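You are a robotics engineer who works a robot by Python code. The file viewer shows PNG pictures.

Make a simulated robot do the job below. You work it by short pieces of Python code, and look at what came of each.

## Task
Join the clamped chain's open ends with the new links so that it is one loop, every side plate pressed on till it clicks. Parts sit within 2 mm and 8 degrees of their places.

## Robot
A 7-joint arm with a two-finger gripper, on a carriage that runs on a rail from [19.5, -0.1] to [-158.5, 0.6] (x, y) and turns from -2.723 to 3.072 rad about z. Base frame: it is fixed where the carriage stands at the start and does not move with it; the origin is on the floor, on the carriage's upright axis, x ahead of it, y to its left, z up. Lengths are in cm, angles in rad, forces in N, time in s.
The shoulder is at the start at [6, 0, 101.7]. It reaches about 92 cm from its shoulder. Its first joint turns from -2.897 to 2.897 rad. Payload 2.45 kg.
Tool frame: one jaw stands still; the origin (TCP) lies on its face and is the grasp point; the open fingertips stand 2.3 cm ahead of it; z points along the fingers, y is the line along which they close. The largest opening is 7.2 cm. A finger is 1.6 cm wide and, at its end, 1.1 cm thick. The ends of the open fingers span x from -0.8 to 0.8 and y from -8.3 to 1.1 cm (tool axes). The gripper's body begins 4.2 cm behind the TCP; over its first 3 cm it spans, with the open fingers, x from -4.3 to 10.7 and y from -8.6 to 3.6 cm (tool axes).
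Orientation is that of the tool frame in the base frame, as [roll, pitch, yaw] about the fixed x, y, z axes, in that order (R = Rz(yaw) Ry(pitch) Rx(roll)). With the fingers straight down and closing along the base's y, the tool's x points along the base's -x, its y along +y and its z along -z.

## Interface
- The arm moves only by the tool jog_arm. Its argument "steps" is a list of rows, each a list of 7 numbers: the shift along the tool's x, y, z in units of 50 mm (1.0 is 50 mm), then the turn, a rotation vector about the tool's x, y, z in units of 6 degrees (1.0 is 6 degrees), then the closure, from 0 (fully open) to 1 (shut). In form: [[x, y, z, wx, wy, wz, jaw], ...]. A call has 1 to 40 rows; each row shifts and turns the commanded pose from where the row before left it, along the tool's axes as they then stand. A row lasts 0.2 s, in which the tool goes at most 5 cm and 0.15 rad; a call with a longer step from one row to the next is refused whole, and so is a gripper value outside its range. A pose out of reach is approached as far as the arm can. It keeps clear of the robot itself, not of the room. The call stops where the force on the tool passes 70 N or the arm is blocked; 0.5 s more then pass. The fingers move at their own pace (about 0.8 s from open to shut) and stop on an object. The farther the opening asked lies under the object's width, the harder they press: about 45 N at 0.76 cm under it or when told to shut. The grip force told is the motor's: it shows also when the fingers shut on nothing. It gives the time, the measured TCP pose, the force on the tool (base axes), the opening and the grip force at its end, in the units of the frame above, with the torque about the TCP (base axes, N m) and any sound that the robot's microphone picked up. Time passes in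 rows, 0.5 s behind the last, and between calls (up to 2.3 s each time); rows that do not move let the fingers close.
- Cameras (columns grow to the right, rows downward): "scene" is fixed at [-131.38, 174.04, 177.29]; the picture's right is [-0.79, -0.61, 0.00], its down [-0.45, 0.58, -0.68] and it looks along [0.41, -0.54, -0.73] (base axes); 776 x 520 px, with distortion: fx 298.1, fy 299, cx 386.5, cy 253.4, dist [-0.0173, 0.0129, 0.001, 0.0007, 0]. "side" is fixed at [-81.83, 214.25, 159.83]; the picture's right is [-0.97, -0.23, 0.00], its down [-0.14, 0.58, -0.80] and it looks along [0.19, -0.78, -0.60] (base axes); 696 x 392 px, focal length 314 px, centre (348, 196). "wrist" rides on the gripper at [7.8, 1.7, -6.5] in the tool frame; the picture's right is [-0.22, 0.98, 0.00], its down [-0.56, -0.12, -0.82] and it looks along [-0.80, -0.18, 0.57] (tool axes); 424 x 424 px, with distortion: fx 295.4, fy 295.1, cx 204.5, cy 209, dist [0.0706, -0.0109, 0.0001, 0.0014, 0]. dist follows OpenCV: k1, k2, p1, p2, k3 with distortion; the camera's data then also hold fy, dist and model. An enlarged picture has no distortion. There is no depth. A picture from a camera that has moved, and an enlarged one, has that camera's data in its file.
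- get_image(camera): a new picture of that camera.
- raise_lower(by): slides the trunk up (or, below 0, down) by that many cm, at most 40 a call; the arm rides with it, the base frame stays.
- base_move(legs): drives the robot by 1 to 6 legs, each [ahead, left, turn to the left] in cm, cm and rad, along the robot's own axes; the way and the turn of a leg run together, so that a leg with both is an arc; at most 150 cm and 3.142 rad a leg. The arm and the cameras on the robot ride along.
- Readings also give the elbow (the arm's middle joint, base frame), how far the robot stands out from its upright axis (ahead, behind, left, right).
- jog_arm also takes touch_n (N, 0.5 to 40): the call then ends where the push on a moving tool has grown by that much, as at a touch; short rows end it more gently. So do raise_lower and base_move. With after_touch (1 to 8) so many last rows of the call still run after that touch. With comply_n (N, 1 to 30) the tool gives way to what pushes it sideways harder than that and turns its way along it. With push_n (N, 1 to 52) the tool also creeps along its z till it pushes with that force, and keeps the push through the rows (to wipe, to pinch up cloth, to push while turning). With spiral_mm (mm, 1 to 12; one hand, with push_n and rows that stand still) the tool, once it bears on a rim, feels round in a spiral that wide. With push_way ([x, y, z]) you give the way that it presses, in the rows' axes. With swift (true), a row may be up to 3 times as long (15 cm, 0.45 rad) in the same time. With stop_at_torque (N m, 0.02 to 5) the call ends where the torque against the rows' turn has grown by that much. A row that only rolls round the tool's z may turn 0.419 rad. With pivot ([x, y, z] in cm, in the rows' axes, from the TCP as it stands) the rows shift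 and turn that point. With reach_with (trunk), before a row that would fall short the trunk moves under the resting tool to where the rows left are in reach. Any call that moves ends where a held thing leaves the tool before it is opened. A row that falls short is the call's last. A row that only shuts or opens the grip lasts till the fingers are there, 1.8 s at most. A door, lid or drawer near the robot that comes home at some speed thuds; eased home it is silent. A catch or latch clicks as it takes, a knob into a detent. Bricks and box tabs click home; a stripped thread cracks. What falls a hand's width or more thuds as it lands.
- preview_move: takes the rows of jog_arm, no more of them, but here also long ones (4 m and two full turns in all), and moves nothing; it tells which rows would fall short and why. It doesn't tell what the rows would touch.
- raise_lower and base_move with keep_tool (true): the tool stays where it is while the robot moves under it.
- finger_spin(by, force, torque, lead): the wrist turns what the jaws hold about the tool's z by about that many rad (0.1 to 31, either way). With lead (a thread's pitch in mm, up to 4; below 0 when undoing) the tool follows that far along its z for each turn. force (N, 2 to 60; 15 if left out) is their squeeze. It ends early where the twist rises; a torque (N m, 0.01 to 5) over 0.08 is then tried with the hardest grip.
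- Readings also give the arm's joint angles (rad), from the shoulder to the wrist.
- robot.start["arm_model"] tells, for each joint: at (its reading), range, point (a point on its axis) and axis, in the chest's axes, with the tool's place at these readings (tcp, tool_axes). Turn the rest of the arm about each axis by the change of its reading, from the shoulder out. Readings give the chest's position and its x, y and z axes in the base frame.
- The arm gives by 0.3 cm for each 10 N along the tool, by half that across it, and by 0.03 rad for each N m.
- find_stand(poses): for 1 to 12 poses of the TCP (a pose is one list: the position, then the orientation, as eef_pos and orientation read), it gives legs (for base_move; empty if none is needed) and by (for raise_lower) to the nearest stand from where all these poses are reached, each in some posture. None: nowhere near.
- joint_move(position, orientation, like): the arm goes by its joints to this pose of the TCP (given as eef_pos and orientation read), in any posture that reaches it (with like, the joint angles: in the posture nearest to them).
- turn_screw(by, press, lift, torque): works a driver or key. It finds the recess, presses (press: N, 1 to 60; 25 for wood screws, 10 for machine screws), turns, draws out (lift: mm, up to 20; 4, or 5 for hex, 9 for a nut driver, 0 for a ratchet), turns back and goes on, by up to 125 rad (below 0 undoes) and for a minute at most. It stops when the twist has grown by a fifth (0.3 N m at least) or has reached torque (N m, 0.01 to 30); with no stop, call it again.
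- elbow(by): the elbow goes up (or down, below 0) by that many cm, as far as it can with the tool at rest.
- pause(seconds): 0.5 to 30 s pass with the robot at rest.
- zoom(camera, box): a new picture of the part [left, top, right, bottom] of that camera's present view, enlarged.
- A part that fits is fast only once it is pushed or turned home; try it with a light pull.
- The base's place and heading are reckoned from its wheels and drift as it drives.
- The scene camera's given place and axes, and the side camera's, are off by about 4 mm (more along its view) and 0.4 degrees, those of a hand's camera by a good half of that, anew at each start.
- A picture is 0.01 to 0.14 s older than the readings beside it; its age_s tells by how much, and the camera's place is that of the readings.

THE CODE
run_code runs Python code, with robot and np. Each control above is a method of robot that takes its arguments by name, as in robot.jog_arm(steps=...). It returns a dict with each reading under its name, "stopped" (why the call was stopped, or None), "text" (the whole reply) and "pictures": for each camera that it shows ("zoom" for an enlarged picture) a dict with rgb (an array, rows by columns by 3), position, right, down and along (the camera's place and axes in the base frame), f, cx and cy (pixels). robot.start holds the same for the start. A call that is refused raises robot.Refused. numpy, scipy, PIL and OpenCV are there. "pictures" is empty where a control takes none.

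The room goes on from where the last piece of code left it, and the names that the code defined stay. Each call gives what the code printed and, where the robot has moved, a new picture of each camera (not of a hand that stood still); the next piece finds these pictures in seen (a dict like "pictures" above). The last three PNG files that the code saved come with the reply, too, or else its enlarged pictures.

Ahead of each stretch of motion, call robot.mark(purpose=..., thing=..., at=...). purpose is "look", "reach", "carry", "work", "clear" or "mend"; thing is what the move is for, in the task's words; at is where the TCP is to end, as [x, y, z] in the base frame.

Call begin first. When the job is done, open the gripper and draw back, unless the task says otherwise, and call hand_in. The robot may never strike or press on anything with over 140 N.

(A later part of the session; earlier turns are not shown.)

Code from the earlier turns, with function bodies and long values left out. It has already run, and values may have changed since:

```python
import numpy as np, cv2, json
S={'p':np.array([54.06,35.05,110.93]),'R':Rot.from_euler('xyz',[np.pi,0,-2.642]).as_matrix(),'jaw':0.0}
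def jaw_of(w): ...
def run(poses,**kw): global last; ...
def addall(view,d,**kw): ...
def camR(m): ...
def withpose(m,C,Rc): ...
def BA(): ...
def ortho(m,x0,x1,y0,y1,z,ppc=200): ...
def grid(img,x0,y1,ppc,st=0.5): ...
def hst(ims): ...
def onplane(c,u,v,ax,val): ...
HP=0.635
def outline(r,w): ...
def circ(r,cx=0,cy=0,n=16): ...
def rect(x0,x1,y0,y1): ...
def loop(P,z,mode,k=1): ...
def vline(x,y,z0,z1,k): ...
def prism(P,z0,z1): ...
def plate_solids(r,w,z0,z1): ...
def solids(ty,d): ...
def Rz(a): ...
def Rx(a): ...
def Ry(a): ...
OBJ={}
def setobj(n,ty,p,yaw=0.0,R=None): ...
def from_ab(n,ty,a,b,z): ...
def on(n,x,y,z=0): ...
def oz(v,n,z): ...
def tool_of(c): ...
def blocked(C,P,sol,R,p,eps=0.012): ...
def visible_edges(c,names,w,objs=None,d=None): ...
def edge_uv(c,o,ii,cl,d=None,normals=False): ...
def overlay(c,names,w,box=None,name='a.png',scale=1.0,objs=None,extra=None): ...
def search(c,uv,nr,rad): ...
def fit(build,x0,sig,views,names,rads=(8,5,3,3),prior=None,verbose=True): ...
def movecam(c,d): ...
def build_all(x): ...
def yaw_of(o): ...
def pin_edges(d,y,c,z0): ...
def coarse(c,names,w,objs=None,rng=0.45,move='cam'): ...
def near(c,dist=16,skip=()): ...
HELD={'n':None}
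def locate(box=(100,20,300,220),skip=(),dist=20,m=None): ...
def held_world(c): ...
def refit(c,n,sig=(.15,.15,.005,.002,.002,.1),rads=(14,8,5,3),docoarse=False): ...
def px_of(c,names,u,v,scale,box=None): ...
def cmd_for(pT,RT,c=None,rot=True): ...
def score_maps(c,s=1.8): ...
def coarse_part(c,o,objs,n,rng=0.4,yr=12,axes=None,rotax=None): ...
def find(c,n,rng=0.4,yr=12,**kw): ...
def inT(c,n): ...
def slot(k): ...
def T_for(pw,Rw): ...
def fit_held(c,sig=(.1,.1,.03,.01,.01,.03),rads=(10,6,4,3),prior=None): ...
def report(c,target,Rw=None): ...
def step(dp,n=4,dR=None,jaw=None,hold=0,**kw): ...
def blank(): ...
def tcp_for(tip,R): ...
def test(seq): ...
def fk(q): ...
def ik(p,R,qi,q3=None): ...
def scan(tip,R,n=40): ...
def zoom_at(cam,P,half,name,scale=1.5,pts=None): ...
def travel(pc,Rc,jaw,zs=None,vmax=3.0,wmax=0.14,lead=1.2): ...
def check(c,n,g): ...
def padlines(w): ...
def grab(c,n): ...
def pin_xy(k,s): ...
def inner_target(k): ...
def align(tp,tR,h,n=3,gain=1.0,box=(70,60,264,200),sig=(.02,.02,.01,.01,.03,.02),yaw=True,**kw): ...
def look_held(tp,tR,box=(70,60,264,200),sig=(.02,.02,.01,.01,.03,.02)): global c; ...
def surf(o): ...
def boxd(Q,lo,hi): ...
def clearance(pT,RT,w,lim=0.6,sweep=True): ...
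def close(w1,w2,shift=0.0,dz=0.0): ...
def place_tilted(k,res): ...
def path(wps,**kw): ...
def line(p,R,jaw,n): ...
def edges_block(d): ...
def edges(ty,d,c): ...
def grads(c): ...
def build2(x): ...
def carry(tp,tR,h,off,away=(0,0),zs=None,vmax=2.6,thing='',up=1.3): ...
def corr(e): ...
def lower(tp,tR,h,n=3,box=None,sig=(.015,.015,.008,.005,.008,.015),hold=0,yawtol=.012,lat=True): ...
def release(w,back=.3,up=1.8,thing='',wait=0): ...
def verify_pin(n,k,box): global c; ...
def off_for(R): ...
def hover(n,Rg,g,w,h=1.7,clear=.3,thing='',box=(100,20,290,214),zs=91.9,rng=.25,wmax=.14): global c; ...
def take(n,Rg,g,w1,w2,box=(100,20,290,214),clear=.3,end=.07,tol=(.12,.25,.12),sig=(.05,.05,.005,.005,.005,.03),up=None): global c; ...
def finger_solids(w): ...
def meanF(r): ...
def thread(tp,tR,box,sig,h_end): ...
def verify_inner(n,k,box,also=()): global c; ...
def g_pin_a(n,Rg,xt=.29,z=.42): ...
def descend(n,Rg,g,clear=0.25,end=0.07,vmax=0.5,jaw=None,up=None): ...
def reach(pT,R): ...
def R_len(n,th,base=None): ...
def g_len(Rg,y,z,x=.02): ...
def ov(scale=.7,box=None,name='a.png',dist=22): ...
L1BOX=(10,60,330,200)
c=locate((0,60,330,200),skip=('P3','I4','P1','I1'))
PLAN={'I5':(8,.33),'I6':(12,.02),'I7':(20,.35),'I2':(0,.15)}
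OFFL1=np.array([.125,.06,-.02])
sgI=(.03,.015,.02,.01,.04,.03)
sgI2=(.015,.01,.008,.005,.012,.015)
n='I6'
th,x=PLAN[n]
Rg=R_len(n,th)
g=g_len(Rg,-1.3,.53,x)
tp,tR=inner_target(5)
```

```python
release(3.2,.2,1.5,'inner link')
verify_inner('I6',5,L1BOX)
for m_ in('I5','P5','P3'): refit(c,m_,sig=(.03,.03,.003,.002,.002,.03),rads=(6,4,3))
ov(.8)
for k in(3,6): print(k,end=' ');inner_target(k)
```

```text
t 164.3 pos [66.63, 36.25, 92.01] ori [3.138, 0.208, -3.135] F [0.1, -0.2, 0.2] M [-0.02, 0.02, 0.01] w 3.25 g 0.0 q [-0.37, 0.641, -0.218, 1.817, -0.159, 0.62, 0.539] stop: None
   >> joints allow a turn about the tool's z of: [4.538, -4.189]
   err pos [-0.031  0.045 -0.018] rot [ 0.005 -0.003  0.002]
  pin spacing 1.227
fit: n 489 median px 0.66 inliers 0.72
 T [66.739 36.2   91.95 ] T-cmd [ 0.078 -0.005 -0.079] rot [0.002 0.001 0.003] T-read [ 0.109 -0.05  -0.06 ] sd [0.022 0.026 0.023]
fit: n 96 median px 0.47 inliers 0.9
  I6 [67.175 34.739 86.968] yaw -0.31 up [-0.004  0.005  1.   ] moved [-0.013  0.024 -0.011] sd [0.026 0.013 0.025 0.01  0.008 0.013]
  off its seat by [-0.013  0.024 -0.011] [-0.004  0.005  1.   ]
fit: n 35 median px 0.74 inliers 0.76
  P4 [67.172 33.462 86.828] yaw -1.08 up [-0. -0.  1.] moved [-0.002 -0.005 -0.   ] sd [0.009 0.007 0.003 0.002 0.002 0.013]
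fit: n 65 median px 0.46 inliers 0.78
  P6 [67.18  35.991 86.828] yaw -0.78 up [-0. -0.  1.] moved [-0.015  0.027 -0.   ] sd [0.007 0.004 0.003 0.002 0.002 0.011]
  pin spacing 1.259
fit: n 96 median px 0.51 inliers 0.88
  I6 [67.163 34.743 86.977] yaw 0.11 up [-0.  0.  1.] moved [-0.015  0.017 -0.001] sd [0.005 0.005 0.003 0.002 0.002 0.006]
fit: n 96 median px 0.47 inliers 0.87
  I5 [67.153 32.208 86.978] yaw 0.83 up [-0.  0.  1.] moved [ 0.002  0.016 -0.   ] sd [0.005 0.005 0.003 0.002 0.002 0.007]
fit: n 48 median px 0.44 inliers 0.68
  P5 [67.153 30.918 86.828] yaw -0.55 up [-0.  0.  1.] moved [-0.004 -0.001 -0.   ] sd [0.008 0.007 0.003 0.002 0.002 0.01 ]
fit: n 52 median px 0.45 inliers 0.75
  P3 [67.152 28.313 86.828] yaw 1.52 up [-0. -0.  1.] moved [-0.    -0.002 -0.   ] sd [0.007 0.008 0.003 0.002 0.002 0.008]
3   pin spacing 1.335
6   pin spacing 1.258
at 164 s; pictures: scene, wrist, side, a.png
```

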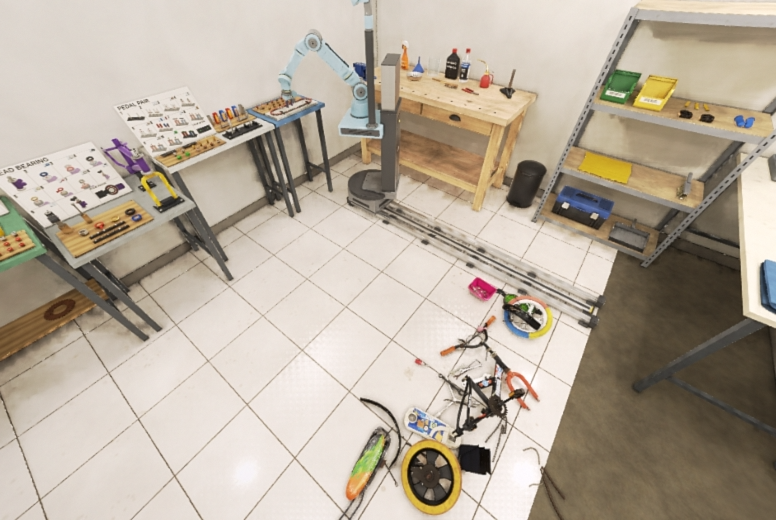

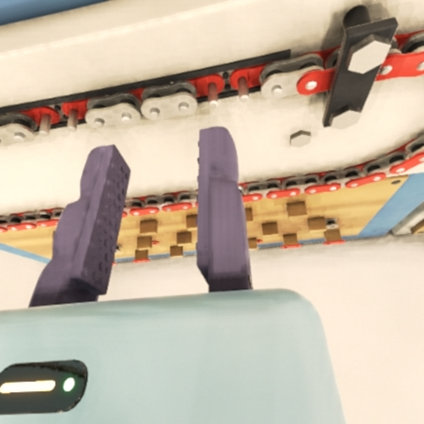

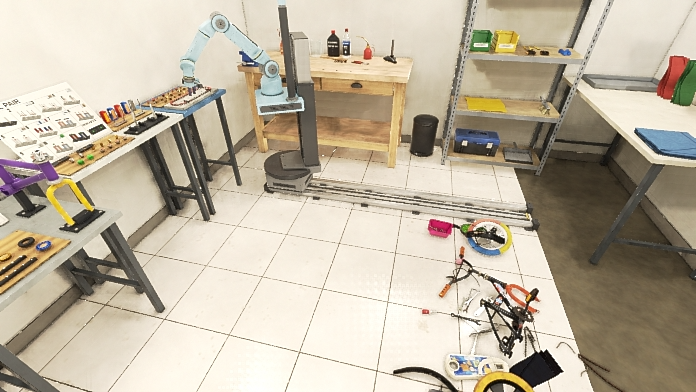

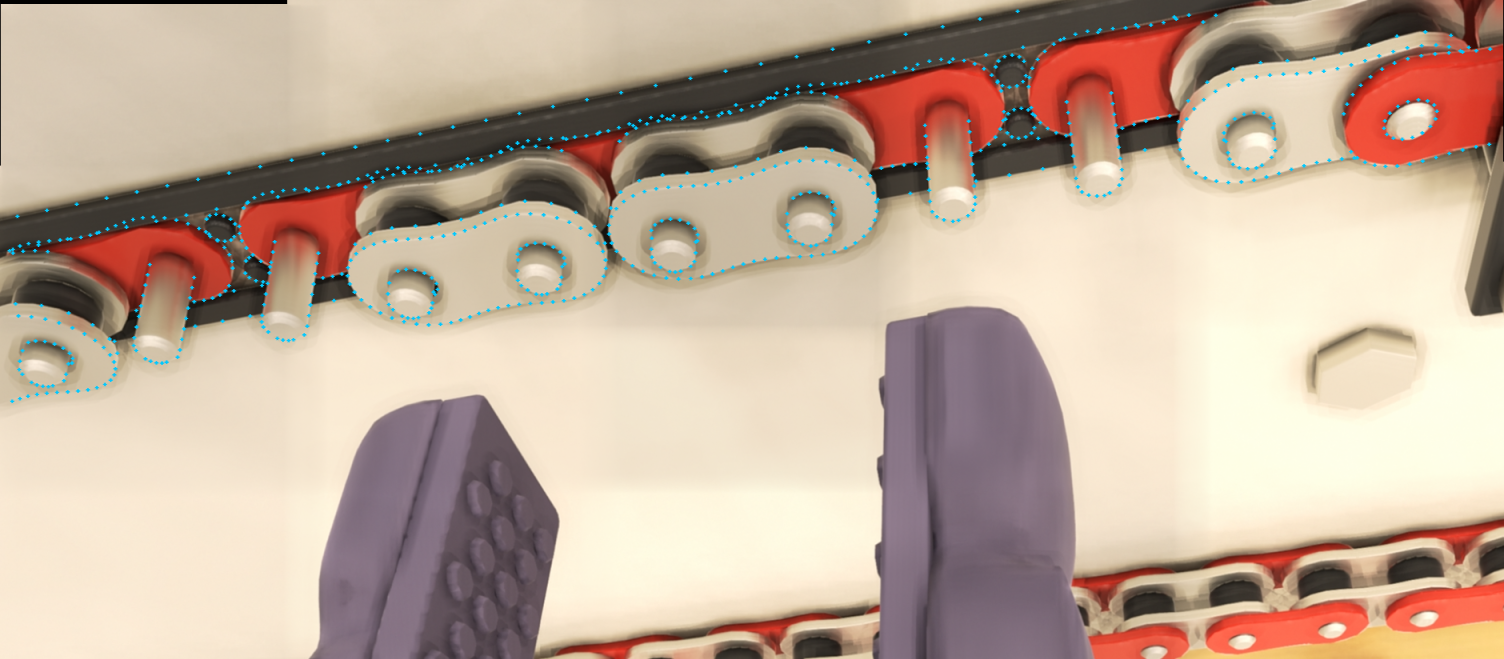

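```python
n='I7'
for th in(19,20.5,22):
  for dy in(0,5,8):
    for x in(.5,.6,.7):
        Rg=Rz(np.radians(dy))@R_len(n,th);g=g_len(Rg,-1.3,.53,x-.635*np.sin(np.radians(dy)));pT=OBJ[n]['p']-Rg@(g+[0,-.07,0])
        cl=[min([d for a,b,d in clearance(pT,Rg,w_) if a=='b7']+[.6]) for w_ in(3.4,3.0,2.6,2.44)]
        q=Rg.T@(OBJ[n]['p']+OBJ[n]['R']@[0,-HP,.7]-pT)
        print(th,dy,x,'reach',reach(pT,Rg),reach(pT+[0,0,1.7],Rg),'b7',cl,'contact x',q[0].round(2),'body z',(pT+Rg@[10.7,0,-4.2]).round(1))
```

```text
19 0 0.5 reach 73.25 73.37 b7 [0.22, -0.09, -0.09, -0.09] contact x 0.44 body z [77.9 46.9 89.1]
19 0 0.6 reach 73.32 73.44 b7 [0.23, 0.01, 0.01, 0.01] contact x 0.54 body z [78.  46.9 89.1]
19 0 0.7 reach 73.4 73.51 b7 [0.26, 0.11, 0.11, 0.11] contact x 0.64 body z [78.1 46.9 89.1]
19 5 0.5 reach 72.8 72.91 b7 [0.28, 0.01, -0.0, -0.0] contact x 0.44 body z [77.7 45.9 89.1]
19 5 0.6 reach 72.87 72.99 b7 [0.3, 0.11, 0.1, 0.1] contact x 0.54 body z [77.8 45.9 89.1]
19 5 0.7 reach 72.95 73.07 b7 [0.35, 0.21, 0.2, 0.2] contact x 0.64 body z [77.9 45.9 89.1]
19 8 0.5 reach 72.54 72.65 b7 [0.33, 0.06, 0.03, 0.03] contact x 0.44 body z [77.6 45.3 89.1]
19 8 0.6 reach 72.62 72.73 b7 [0.36, 0.16, 0.13, 0.13] contact x 0.54 body z [77.7 45.3 89.1]
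19 8 0.7 reach 72.7 72.82 b7 [0.42, 0.26, 0.23, 0.22] contact x 0.64 body z [77.8 45.3 89.1]
20.5 0 0.5 reach 72.86 72.97 b7 [0.22, -0.12, -0.12, -0.12] contact x 0.44 body z [77.8 46.9 88.8]
20.5 0 0.6 reach 72.93 73.04 b7 [0.23, -0.02, -0.02, -0.02] contact x 0.54 body z [77.9 46.9 88.8]
20.5 0 0.7 reach 73.01 73.12 b7 [0.24, 0.08, 0.08, 0.08] contact x 0.64 body z [78.  46.9 88.8]
20.5 5 0.5 reach 72.38 72.49 b7 [0.28, -0.02, -0.03, -0.03] contact x 0.44 body z [77.6 45.9 88.8]
20.5 5 0.6 reach 72.45 72.57 b7 [0.29, 0.08, 0.07, 0.07] contact x 0.54 body z [77.7 45.9 88.8]
20.5 5 0.7 reach 72.53 72.64 b7 [0.34, 0.18, 0.17, 0.17] contact x 0.64 body z [77.8 45.9 88.8]
20.5 8 0.5 reach 72.1 72.21 b7 [0.33, 0.03, 0.01, 0.0] contact x 0.43 body z [77.5 45.3 88.7]
20.5 8 0.6 reach 72.18 72.29 b7 [0.35, 0.13, 0.1, 0.1] contact x 0.53 body z [77.6 45.3 88.8]
20.5 8 0.7 reach 72.26 72.38 b7 [0.4, 0.23, 0.2, 0.2] contact x 0.63 body z [77.7 45.3 88.8]
22 0 0.5 reach 72.47 72.58 b7 [0.22, -0.14, -0.14, -0.14] contact x 0.44 body z [77.8 46.9 88.5]
22 0 0.6 reach 72.55 72.65 b7 [0.23, -0.04, -0.04, -0.04] contact x 0.54 body z [77.9 46.9 88.5]
22 0 0.7 reach 72.62 72.73 b7 [0.24, 0.06, 0.06, 0.06] contact x 0.64 body z [78.  46.9 88.5]
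22 5 0.5 reach 71.96 72.07 b7 [0.28, -0.05, -0.05, -0.06] contact x 0.43 body z [77.6 45.9 88.4]
22 5 0.6 reach 72.04 72.15 b7 [0.29, 0.05, 0.04, 0.04] contact x 0.53 body z [77.7 45.9 88.5]
22 5 0.7 reach 72.11 72.22 b7 [0.32, 0.15, 0.14, 0.14] contact x 0.63 body z [77.8 45.9 88.5]
22 8 0.5 reach 71.67 71.78 b7 [0.32, 0.01, -0.01, -0.03] contact x 0.43 body z [77.5 45.2 88.4]
22 8 0.6 reach 71.75 71.86 b7 [0.34, 0.1, 0.07, 0.07] contact x 0.53 body z [77.6 45.3 88.5]
22 8 0.7 reach 71.83 71.94 b7 [0.38, 0.2, 0.17, 0.17] contact x 0.63 body z [77.7 45.3 88.5]
at 164 s; pictures: none, as the robot has not moved
```

```python
n='I7';dy=7;Rg=Rz(np.radians(dy))@R_len(n,19.3);g=g_len(Rg,-1.3,.53,.62-.635*np.sin(np.radians(dy)))
hover(n,Rg,g,3.7,h=1.7,clear=.33,thing='inner link',box=(0,40,330,200))
ov(.8);check(c,n,g)
```

```text
clearance [('b7', 'mov', 0.38), ('I7', 'fix', 0.36)]
t 167.2 pos [88.9, 46.15, 90.4] ori [-3.138, 0.341, -3.09] F [0.0, -0.3, -0.5] M [0.01, -0.01, 0.0] w 3.71 g 0.0 q [-0.187, 1.286, -0.236, 0.471, -0.328, 1.306, 0.222] stop: None
   >> joints allow a turn about the tool's z of: [2.967, -3.316]
   err pos [-0.111 -0.093  0.054] rot [-0.003 -0.004  0.001]
fit: n 177 median px 0.87 inliers 0.69
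 T [89.141 46.321 90.304] T-cmd [ 0.13   0.078 -0.043] rot [-0.008 -0.002 -0.001] T-read [ 0.241  0.171 -0.096] sd [0.018 0.02  0.023]
fit: n 79 median px 0.45 inliers 0.86
  I7 [89.484 44.667 85.819] yaw -4.23 up [-0.  0.  1.] moved [0.004 0.003 0.   ] sd [0.009 0.005 0.005 0.002 0.002 0.01 ]
  total move [-0.006 -0.007  0.   ]
  in tool [ 1.247 -1.631  4.33 ] minus grip [ 0.529 -0.331  1.63 ]
at 167 s; pictures: scene, wrist, side, a.png
```

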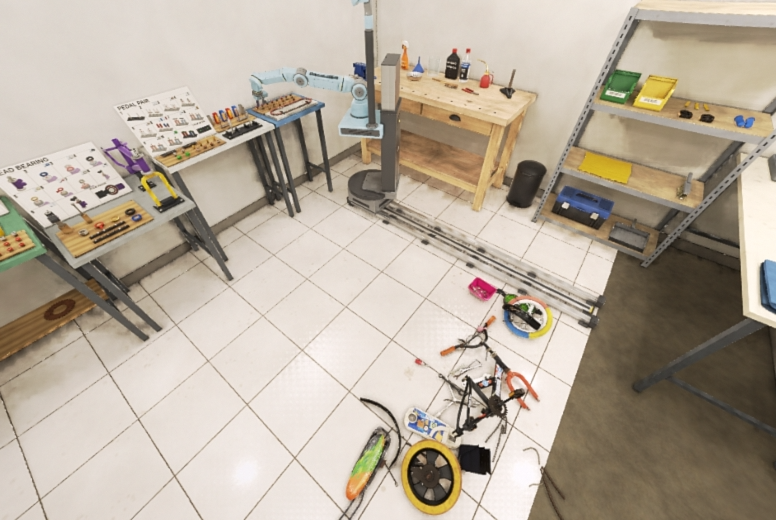

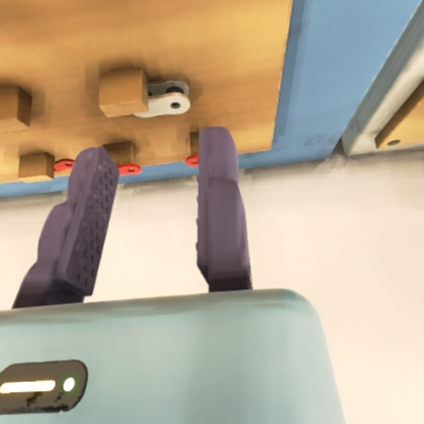

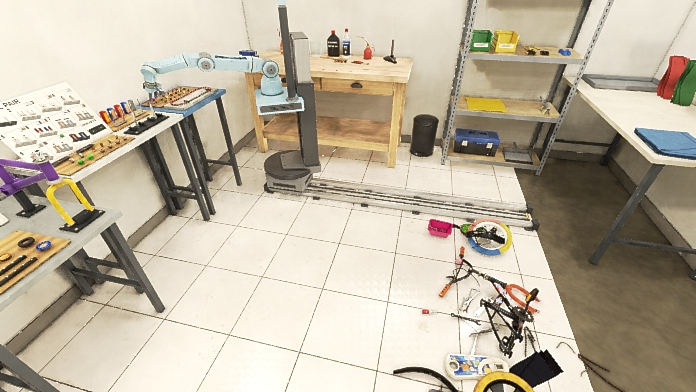

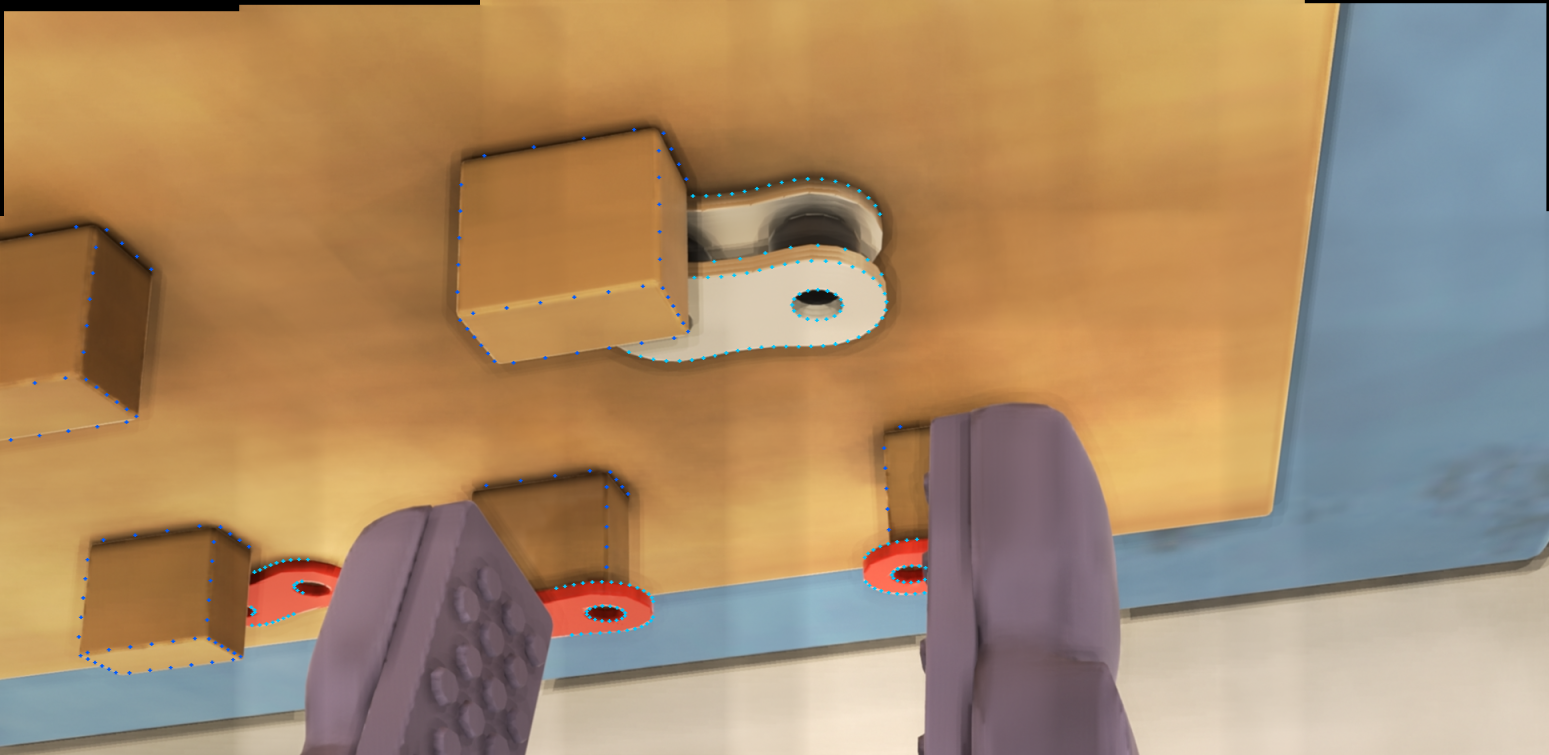

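```python
descend(n,Rg,g,clear=.3,end=.05)
c=locate((0,40,330,200),skip=(n,));find(c,n,rng=.1,yr=3);q,Rr=check(c,n,g)
pT,RT=tool_of(c);print([clearance(pT,RT,w_) for w_ in(3.4,3.0,2.6,2.44)],'contact',RT.T@(OBJ[n]['p']+OBJ[n]['R']@[0,-HP,.7]-pT))
ov(1.0,(300,400,1500,1200))
```

```text
t 169.1 pos [88.83, 46.03, 88.67] ori [-3.138, 0.341, -3.09] F [-0.4, 0.4, -0.2] M [-0.04, 0.02, -0.03] w 3.71 g 0.1 q [-0.187, 1.29, -0.229, 0.52, -0.314, 1.243, 0.246] stop: None
   >> joints allow a turn about the tool's z of: [2.967, -3.316]
   err pos [-0.241  0.073  0.023] rot [-0.003 -0.004  0.001]
fit: n 108 median px 0.6 inliers 0.78
 T [89.155 46.083 88.594] T-cmd [ 0.084  0.126 -0.054] rot [-0.008 -0.003 -0.001] T-read [ 0.325  0.053 -0.076] sd [0.017 0.02  0.02 ]
fit: n 65 median px 0.37 inliers 0.78
  I7 [89.495 44.661 85.819] yaw -4.25 up [-0.  0.  1.] moved [-0.009 -0.006  0.   ] sd [0.011 0.005 0.005 0.002 0.002 0.014]
  total move [ 0.011 -0.006  0.   ]
  in tool [ 0.673 -1.416  2.716] minus grip [-0.045 -0.116  0.016]
[[('b7', 'mov', 0.29), ('I7', 'fix', 0.15)], [('b7', 'mov', 0.11), ('I7', 'fix', 0.15), ('I7', 'mov', 0.43)], [('b7', 'mov', 0.09), ('I7', 'fix', 0.15), ('I7', 'mov', 0.03)], [('b7', 'mov', 0.08), ('I7', 'fix', 0.15), ('I7', 'mov', -0.13)]] contact [ 0.515 -2.051  2.035]
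at 169 s; pictures: scene, wrist, side, a.png
```

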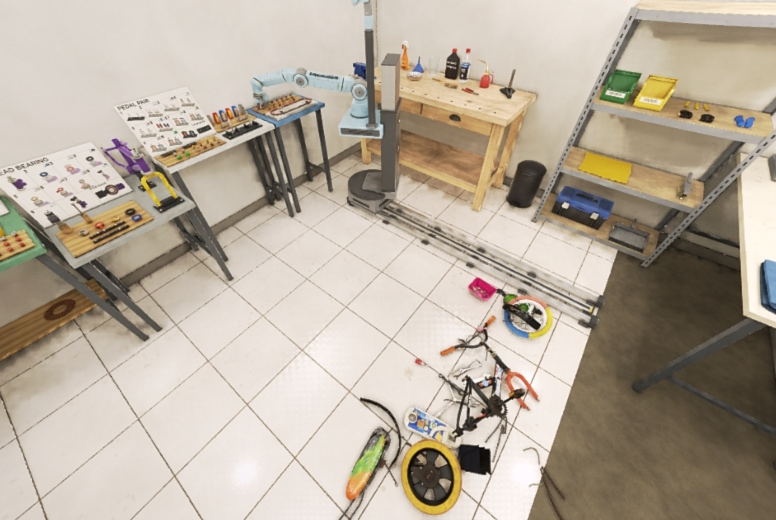

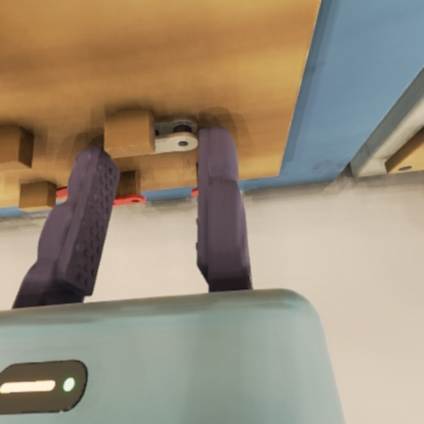

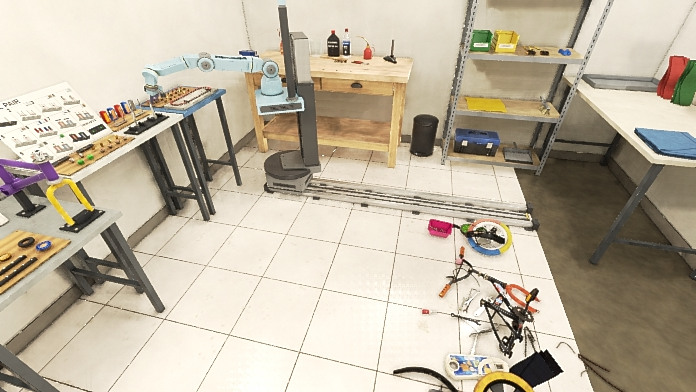

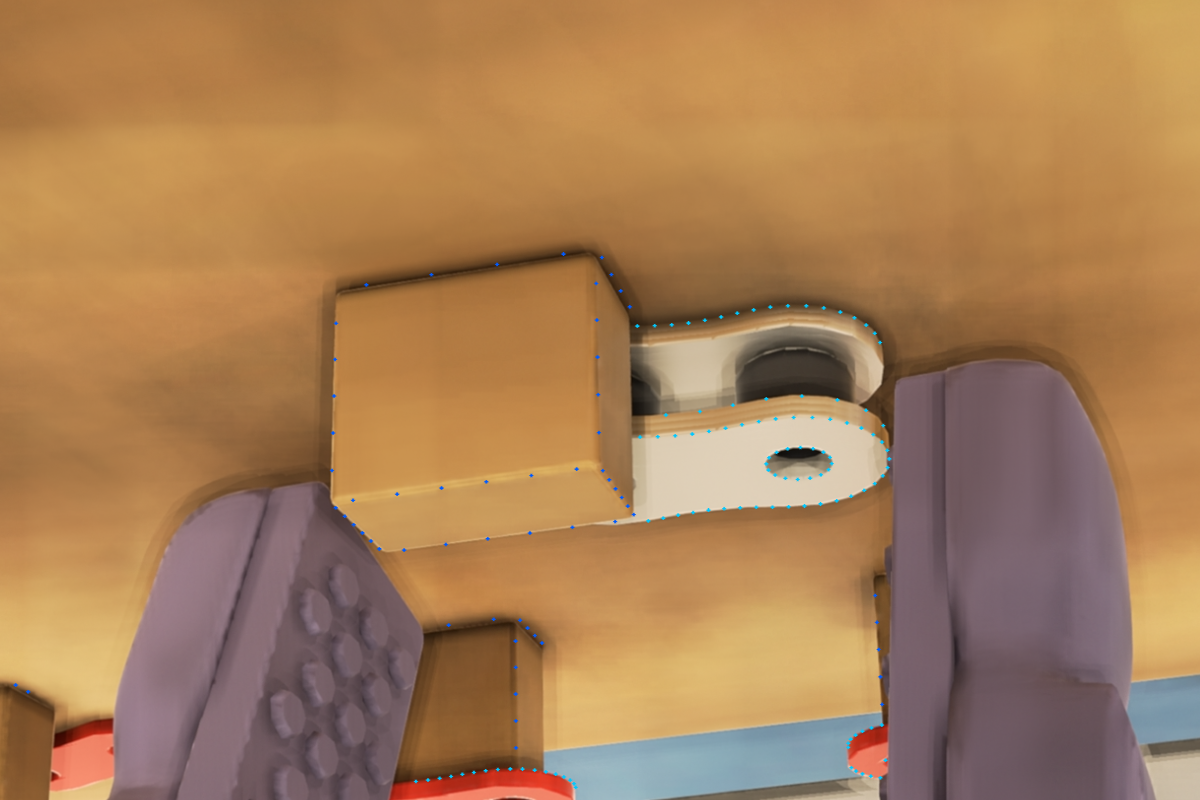

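```python
p1=S['p']+[.04,-.03,0];R0=S['R']
run([(p1,R0,S['jaw']),(p1,R0,jaw_of(3.2)),(p1,R0,jaw_of(2.8)),(p1,R0,jaw_of(2.0)),(p1,R0,jaw_of(2.0))])
c=locate((0,40,330,200),skip=(n,));p,R=tool_of(c);q,_=inT(c,n);OBJ[n]['p']=OBJ[n]['p']+R@[0,-1.32-q[1],0]
refit(c,n,sig=(.06,.05,.005,.005,.005,.06),rads=(12,8,5,3));check(c,n,g);grab(c,n)
ov(1.0,(300,400,1500,1200))
```

```text
t 170.5 pos [88.96, 46.02, 88.8] ori [-3.138, 0.341, -3.09] F [0.2, -0.3, -0.3] M [-0.03, 0.05, 0.03] w 2.3 g 17.1 q [-0.185, 1.288, -0.229, 0.518, -0.314, 1.244, 0.244] stop: None
   >> mean force: [0.0, 0.03, -0.14]
   >> joints allow a turn about the tool's z of: [2.967, -3.316]
   err pos [-0.151  0.093  0.153] rot [-0.003 -0.004  0.001]
fit: n 124 median px 0.74 inliers 0.76
 T [89.226 45.99  88.697] T-cmd [0.115 0.063 0.049] rot [-0.007 -0.002 -0.   ] T-read [ 0.266 -0.03  -0.103] sd [0.018 0.017 0.017]
fit: n 30 median px 0.69 inliers 0.41
  I7 [89.494 44.612 85.819] yaw -4.03 up [-0. -0.  1.] moved [-0.001 -0.049  0.   ] sd [0.015 0.01  0.005 0.005 0.005 0.025]
  in tool [ 0.77  -1.368  2.79 ] minus grip [ 0.052 -0.068  0.09 ]
at 171 s; pictures: scene, wrist, side, a.png
```

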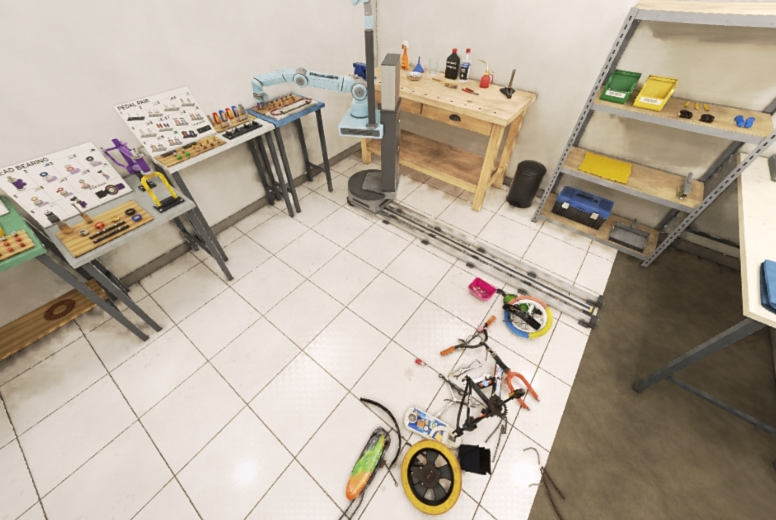

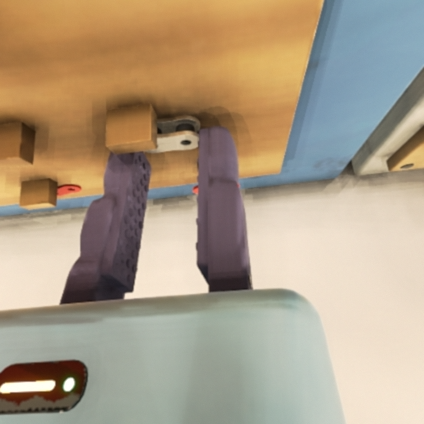

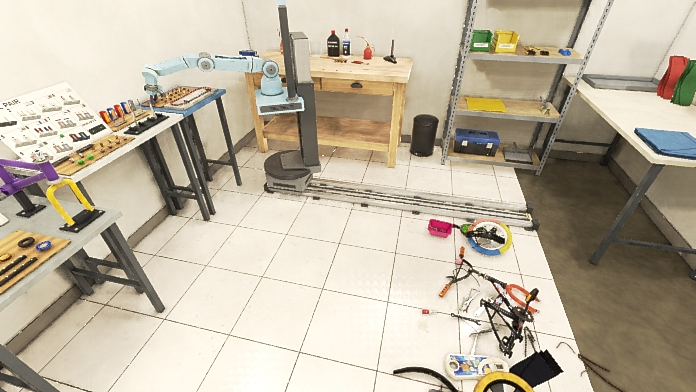

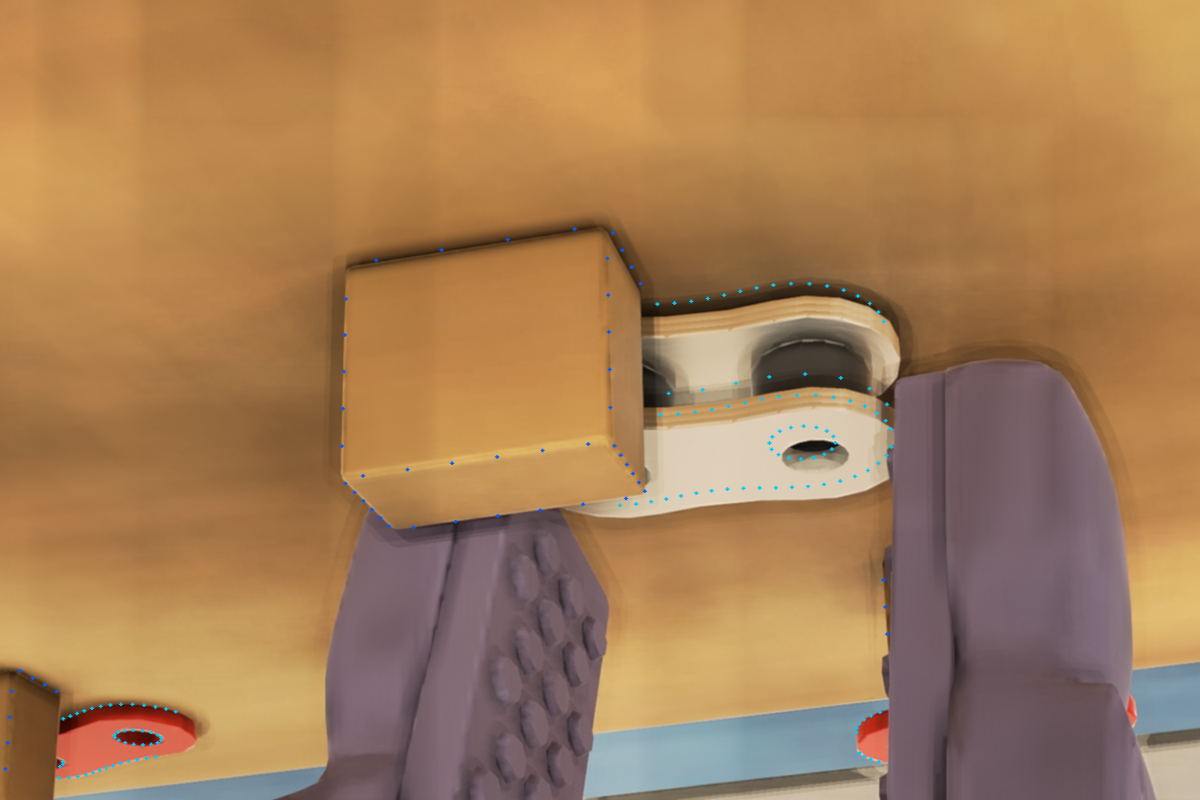

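```python
HELD['n']=None
OBJ[n]['p']=np.array([89.56,44.69,85.85])
find(c,n,rng=.15,yr=6,sig=(.08,.05,.06,.01,.03,.06));check(c,n,g);grab(c,n)
ov(1.0,(300,400,1500,1200))
```

```text
fit: n 75 median px 0.69 inliers 0.8
  I7 [89.571 44.679 85.879] yaw -4.51 up [-0.015 -0.002  1.   ] moved [-0.039  0.019  0.029] sd [0.046 0.011 0.025 0.008 0.008 0.018]
  total move [ 0.011 -0.011  0.029]
  in tool [ 0.673 -1.306  2.76 ] minus grip [-0.044 -0.006  0.06 ]
at 171 s; pictures: a.png
```

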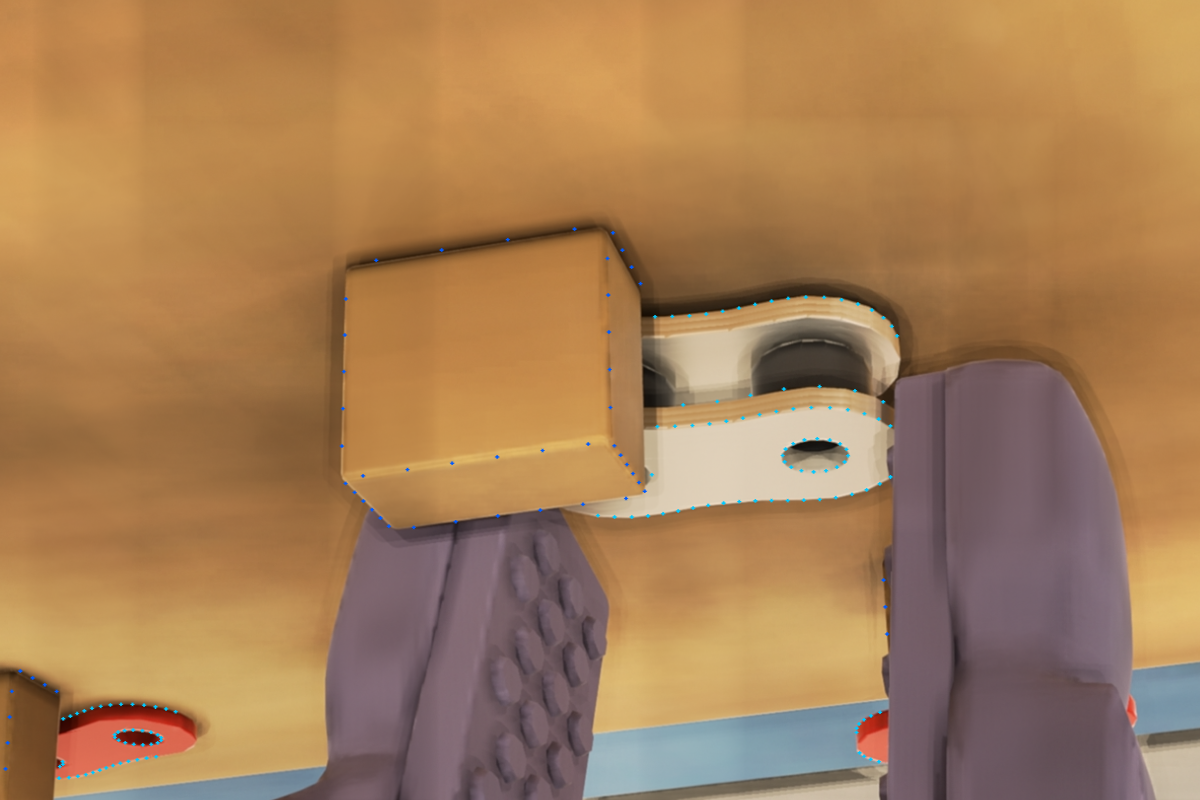

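```python
pT,RT=tool_of(c);HELD['R']=RT.T@Rz(yaw_of(OBJ[n]));HELD['p']=np.array([.685,-1.306,2.745])
tp,tR=inner_target(6)
carry(tp,tR,1.06+.65,OFFL1+[-.03,-.02,-.05],away=(.25,0),thing='inner link')
e,w=look_held(tp,tR,L1BOX,(.03,.015,.03,.01,.03,.04));ov(.8)
```

```text
pin spacing 1.258
t 173.5 pos [66.58, 38.32, 91.56] ori [-3.134, 0.344, -3.026] F [-0.2, -0.1, -0.3] M [0.02, 0.02, 0.01] w 2.3 g 17.4 q [-0.489, 0.658, -0.302, 1.843, -0.199, 0.456, 0.616] stop: None
   >> joints allow a turn about the tool's z of: [3.84, -4.363]
   err pos [-0.118 -0.185 -0.005] rot [ 0.001 -0.006  0.004]
fit: n 495 median px 0.7 inliers 0.65
 T [66.722 38.398 91.562] T-cmd [ 0.024 -0.107 -0.003] rot [-0.005 -0.003  0.002] T-read [0.142 0.078 0.002] sd [0.02  0.027 0.023]
fit: n 97 median px 0.52 inliers 0.83
  held [ 0.695 -1.307  2.741] d [ 0.01  -0.001 -0.004  0.001  0.002 -0.001] sd [0.016 0.008 0.018 0.008 0.007 0.01 ]
  PART-TARGET [-0.07  -0.163  1.786] rot deg [-0.384 -0.087  0.149]
at 174 s; pictures: scene, wrist, side, a.png
```

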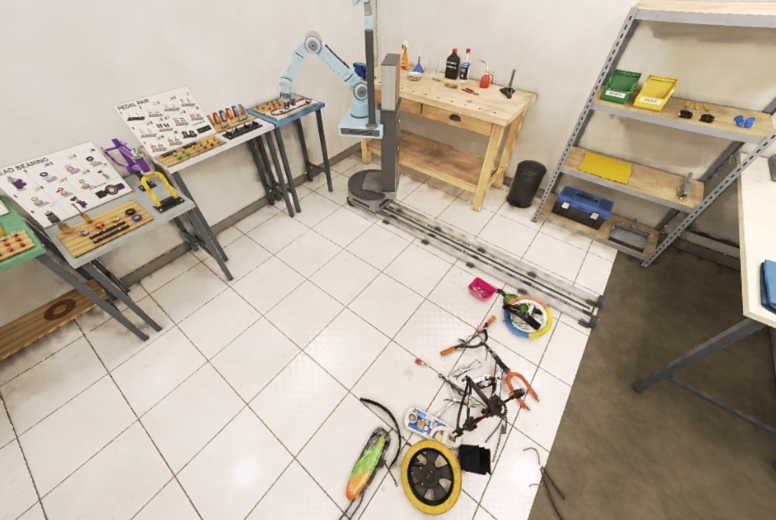

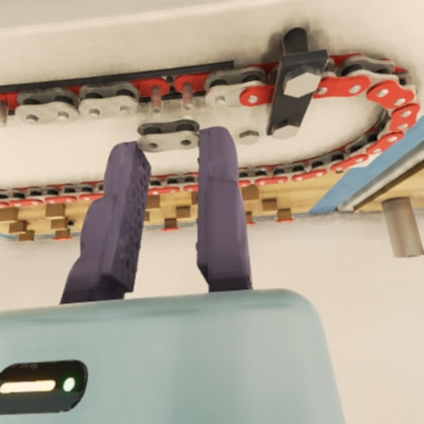

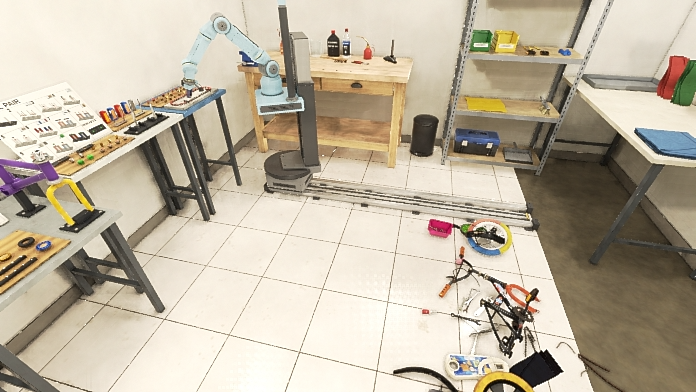

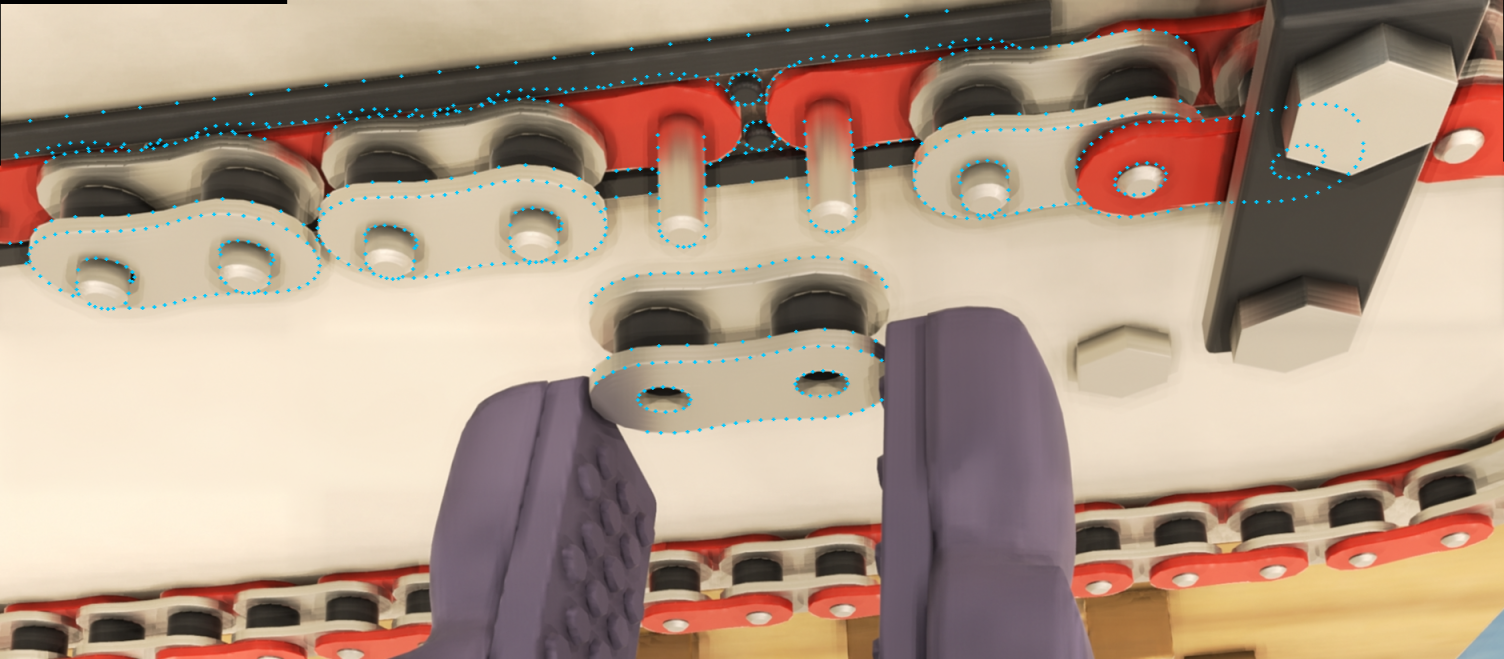

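```python
e,w=lower(tp,tR,1.06+.15,n=3,box=L1BOX,sig=sgI2)
if np.abs(e[:2]).max()>.06: e,w=lower(tp,tR,1.06+.08,n=1,box=L1BOX,sig=sgI2)
e,w=lower(tp,tR,.76,n=5,box=L1BOX,sig=(.03,.02,.03,.02,.05,.02),hold=2)
ov(1.0,(500,500,1500,1200))
```

```text
PART-TARGET [-0.07  -0.163  1.786] rot deg [-0.384 -0.087  0.149]
t 174.4 pos [66.44, 38.65, 91.01] ori [-3.134, 0.344, -3.026] F [-0.9, -1.0, -0.1] M [0.01, 0.0, -0.06] w 2.3 g 17.2 q [-0.489, 0.674, -0.3, 1.838, -0.194, 0.443, 0.621] stop: None
   >> joints allow a turn about the tool's z of: [3.84, -4.363]
   err pos [-0.293  0.017  0.02 ] rot [ 0.001 -0.006  0.004]
fit: n 464 median px 0.65 inliers 0.65
 T [66.809 38.639 90.94 ] T-cmd [ 0.076  0.006 -0.05 ] rot [-0.005 -0.003  0.002] T-read [ 0.369 -0.011 -0.07 ] sd [0.019 0.026 0.023]
fit: n 111 median px 0.57 inliers 0.85
  held [ 0.697 -1.306  2.74 ] d [ 0.002  0.001 -0.001  0.    -0.    -0.   ] sd [0.007 0.005 0.007 0.005 0.006 0.006]
  PART-TARGET [0.013 0.08  1.162] rot deg [-0.373 -0.06   0.16 ]
  PART-TARGET [0.013 0.08  1.162] rot deg [-0.373 -0.06   0.16 ]
t 174.7 pos [66.43, 38.64, 91.02] ori [-3.134, 0.344, -3.026] F [-0.4, 0.2, -0.1] M [-0.01, 0.0, -0.01] w 2.3 g 17.4 q [-0.489, 0.674, -0.3, 1.84, -0.194, 0.445, 0.621] stop: None
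   >> joints allow a turn about the tool's z of: [3.84, -4.363]
   err pos [-0.297  0.052  0.053] rot [ 0.001 -0.006  0.004]
fit: n 465 median px 0.65 inliers 0.64
 T [66.804 38.641 90.93 ] T-cmd [ 0.077  0.053 -0.038] rot [-0.005 -0.002  0.002] T-read [ 0.374  0.001 -0.09 ] sd [0.019 0.026 0.023]
fit: n 109 median px 0.55 inliers 0.85
  held [ 0.698 -1.306  2.739] d [ 0.001  0.    -0.001  0.     0.     0.   ] sd [0.007 0.005 0.007 0.005 0.006 0.006]
  PART-TARGET [0.006 0.082 1.153] rot deg [-0.397 -0.03   0.139]
  PART-TARGET [0.006 0.082 1.153] rot deg [-0.397 -0.03   0.139]
t 176.2 pos [66.5, 38.58, 90.54] ori [-3.134, 0.344, -3.026] F [0.3, -0.4, 0.7] M [-0.02, 0.01, -0.02] w 2.3 g 17.5 q [-0.485, 0.679, -0.298, 1.843, -0.19, 0.431, 0.625] stop: None
   >> mean force: [-0.24, 0.43, -0.43]
   >> joints allow a turn about the tool's z of: [3.84, -4.363]
   err pos [-0.224  0.039 -0.034] rot [ 0.001 -0.006  0.004]
fit: n 419 median px 0.77 inliers 0.59
 T [66.811 38.536 90.495] T-cmd [ 0.087 -0.005 -0.079] rot [-0.006 -0.005  0.001] T-read [ 0.311 -0.044 -0.045] sd [0.02  0.028 0.025]
fit: n 103 median px 0.62 inliers 0.81
  held [ 0.707 -1.303  2.729] d [ 0.009  0.002 -0.01   0.001  0.     0.001] sd [0.016 0.009 0.018 0.011 0.008 0.011]
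  PART-TARGET [ 0.006 -0.024  0.726] rot deg [-0.496 -0.149 -0.025]
at 176 s; pictures: scene, wrist, side, a.png
```

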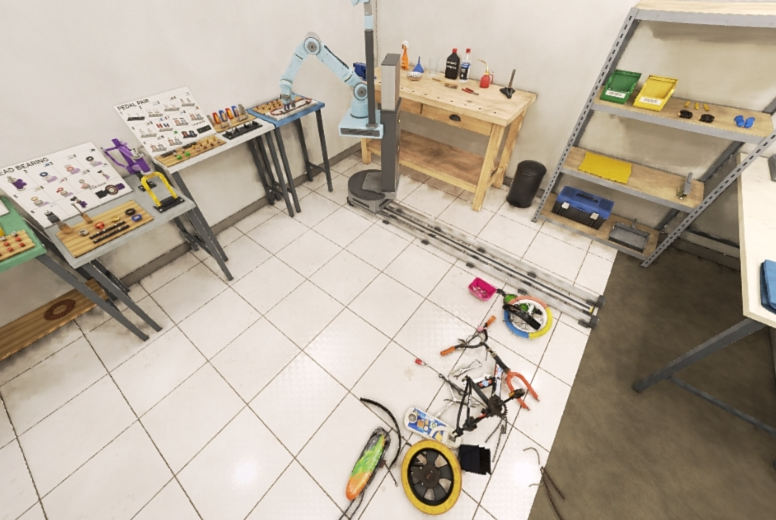

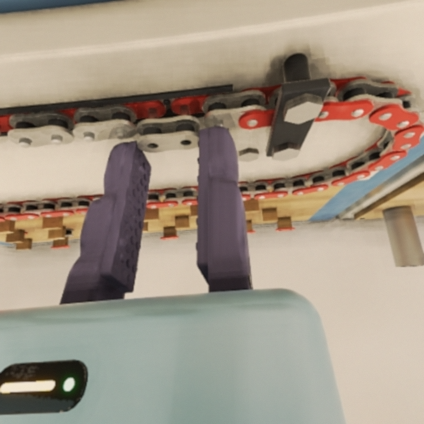

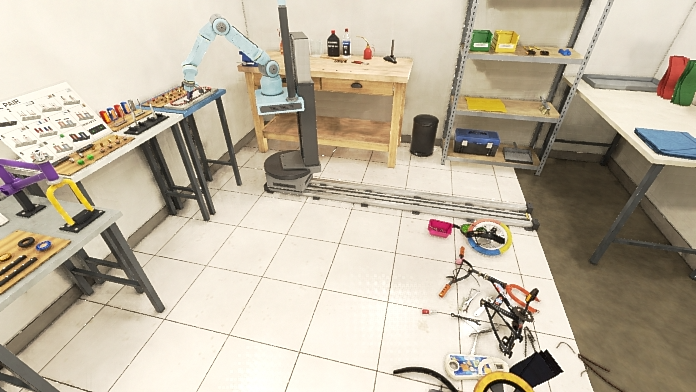

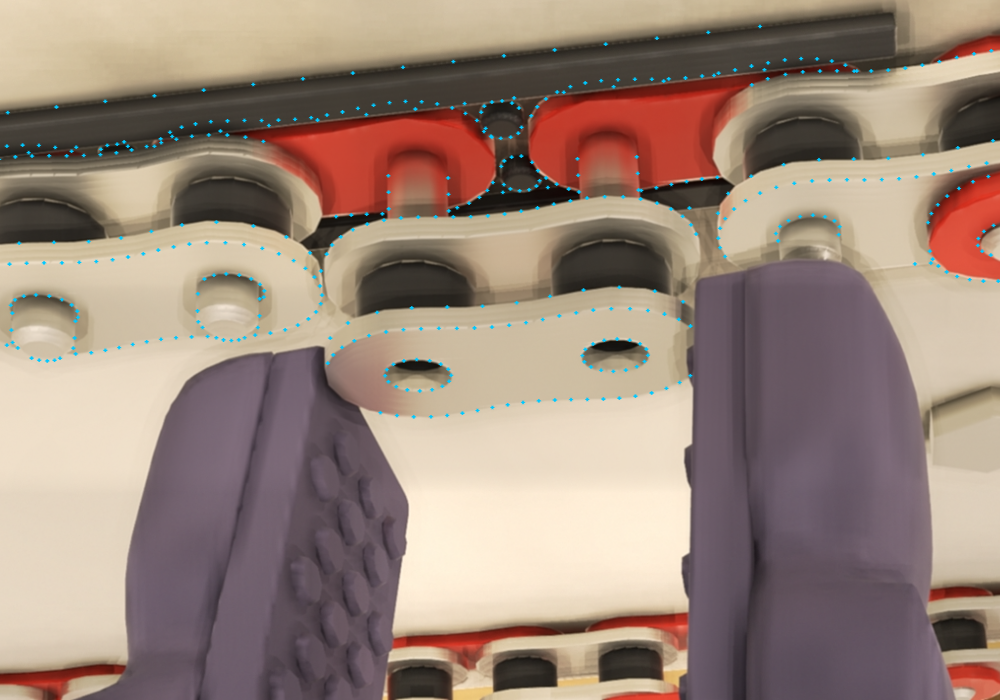

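```python
release(3.2,.2,1.5,'inner link')
verify_inner('I7',6,L1BOX)
ov(.8)
```

```text
t 178.0 pos [66.45, 38.64, 92.16] ori [-3.134, 0.344, -3.026] F [0.3, 0.2, -0.5] M [-0.05, -0.05, 0.01] w 3.21 g 0.0 q [-0.492, 0.654, -0.304, 1.831, -0.202, 0.473, 0.611] stop: None
   >> joints allow a turn about the tool's z of: [3.84, -4.363]
   err pos [-0.252 -0.1    0.087] rot [ 0.001 -0.006  0.004]
  pin spacing 1.258
fit: n 381 median px 0.89 inliers 0.59
 T [66.757 38.737 92.012] T-cmd [ 0.055 -0.003 -0.06 ] rot [-0.004 -0.004  0.002] T-read [ 0.307  0.097 -0.148] sd [0.024 0.03  0.028]
fit: n 90 median px 0.48 inliers 0.83
  I7 [67.2   37.262 86.976] yaw -1.09 up [-0.005  0.004  1.   ] moved [-0.     0.007 -0.003] sd [0.027 0.011 0.021 0.011 0.008 0.016]
  off its seat by [-0.     0.007 -0.003] [-0.005  0.004  1.   ]
fit: n 36 median px 0.63 inliers 0.77
  P6 [67.187 35.982 86.828] yaw -2.21 up [-0. -0.  1.] moved [ 0.007 -0.009  0.   ] sd [0.009 0.007 0.003 0.002 0.002 0.013]
  pin spacing 1.267
fit: n 92 median px 0.63 inliers 0.78
  I7 [67.196 37.263 86.977] yaw -0.66 up [-0.  0.  1.] moved [-0.016  0.012 -0.001] sd [0.005 0.005 0.003 0.002 0.002 0.007]
at 178 s; pictures: scene, wrist, side, a.png
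```

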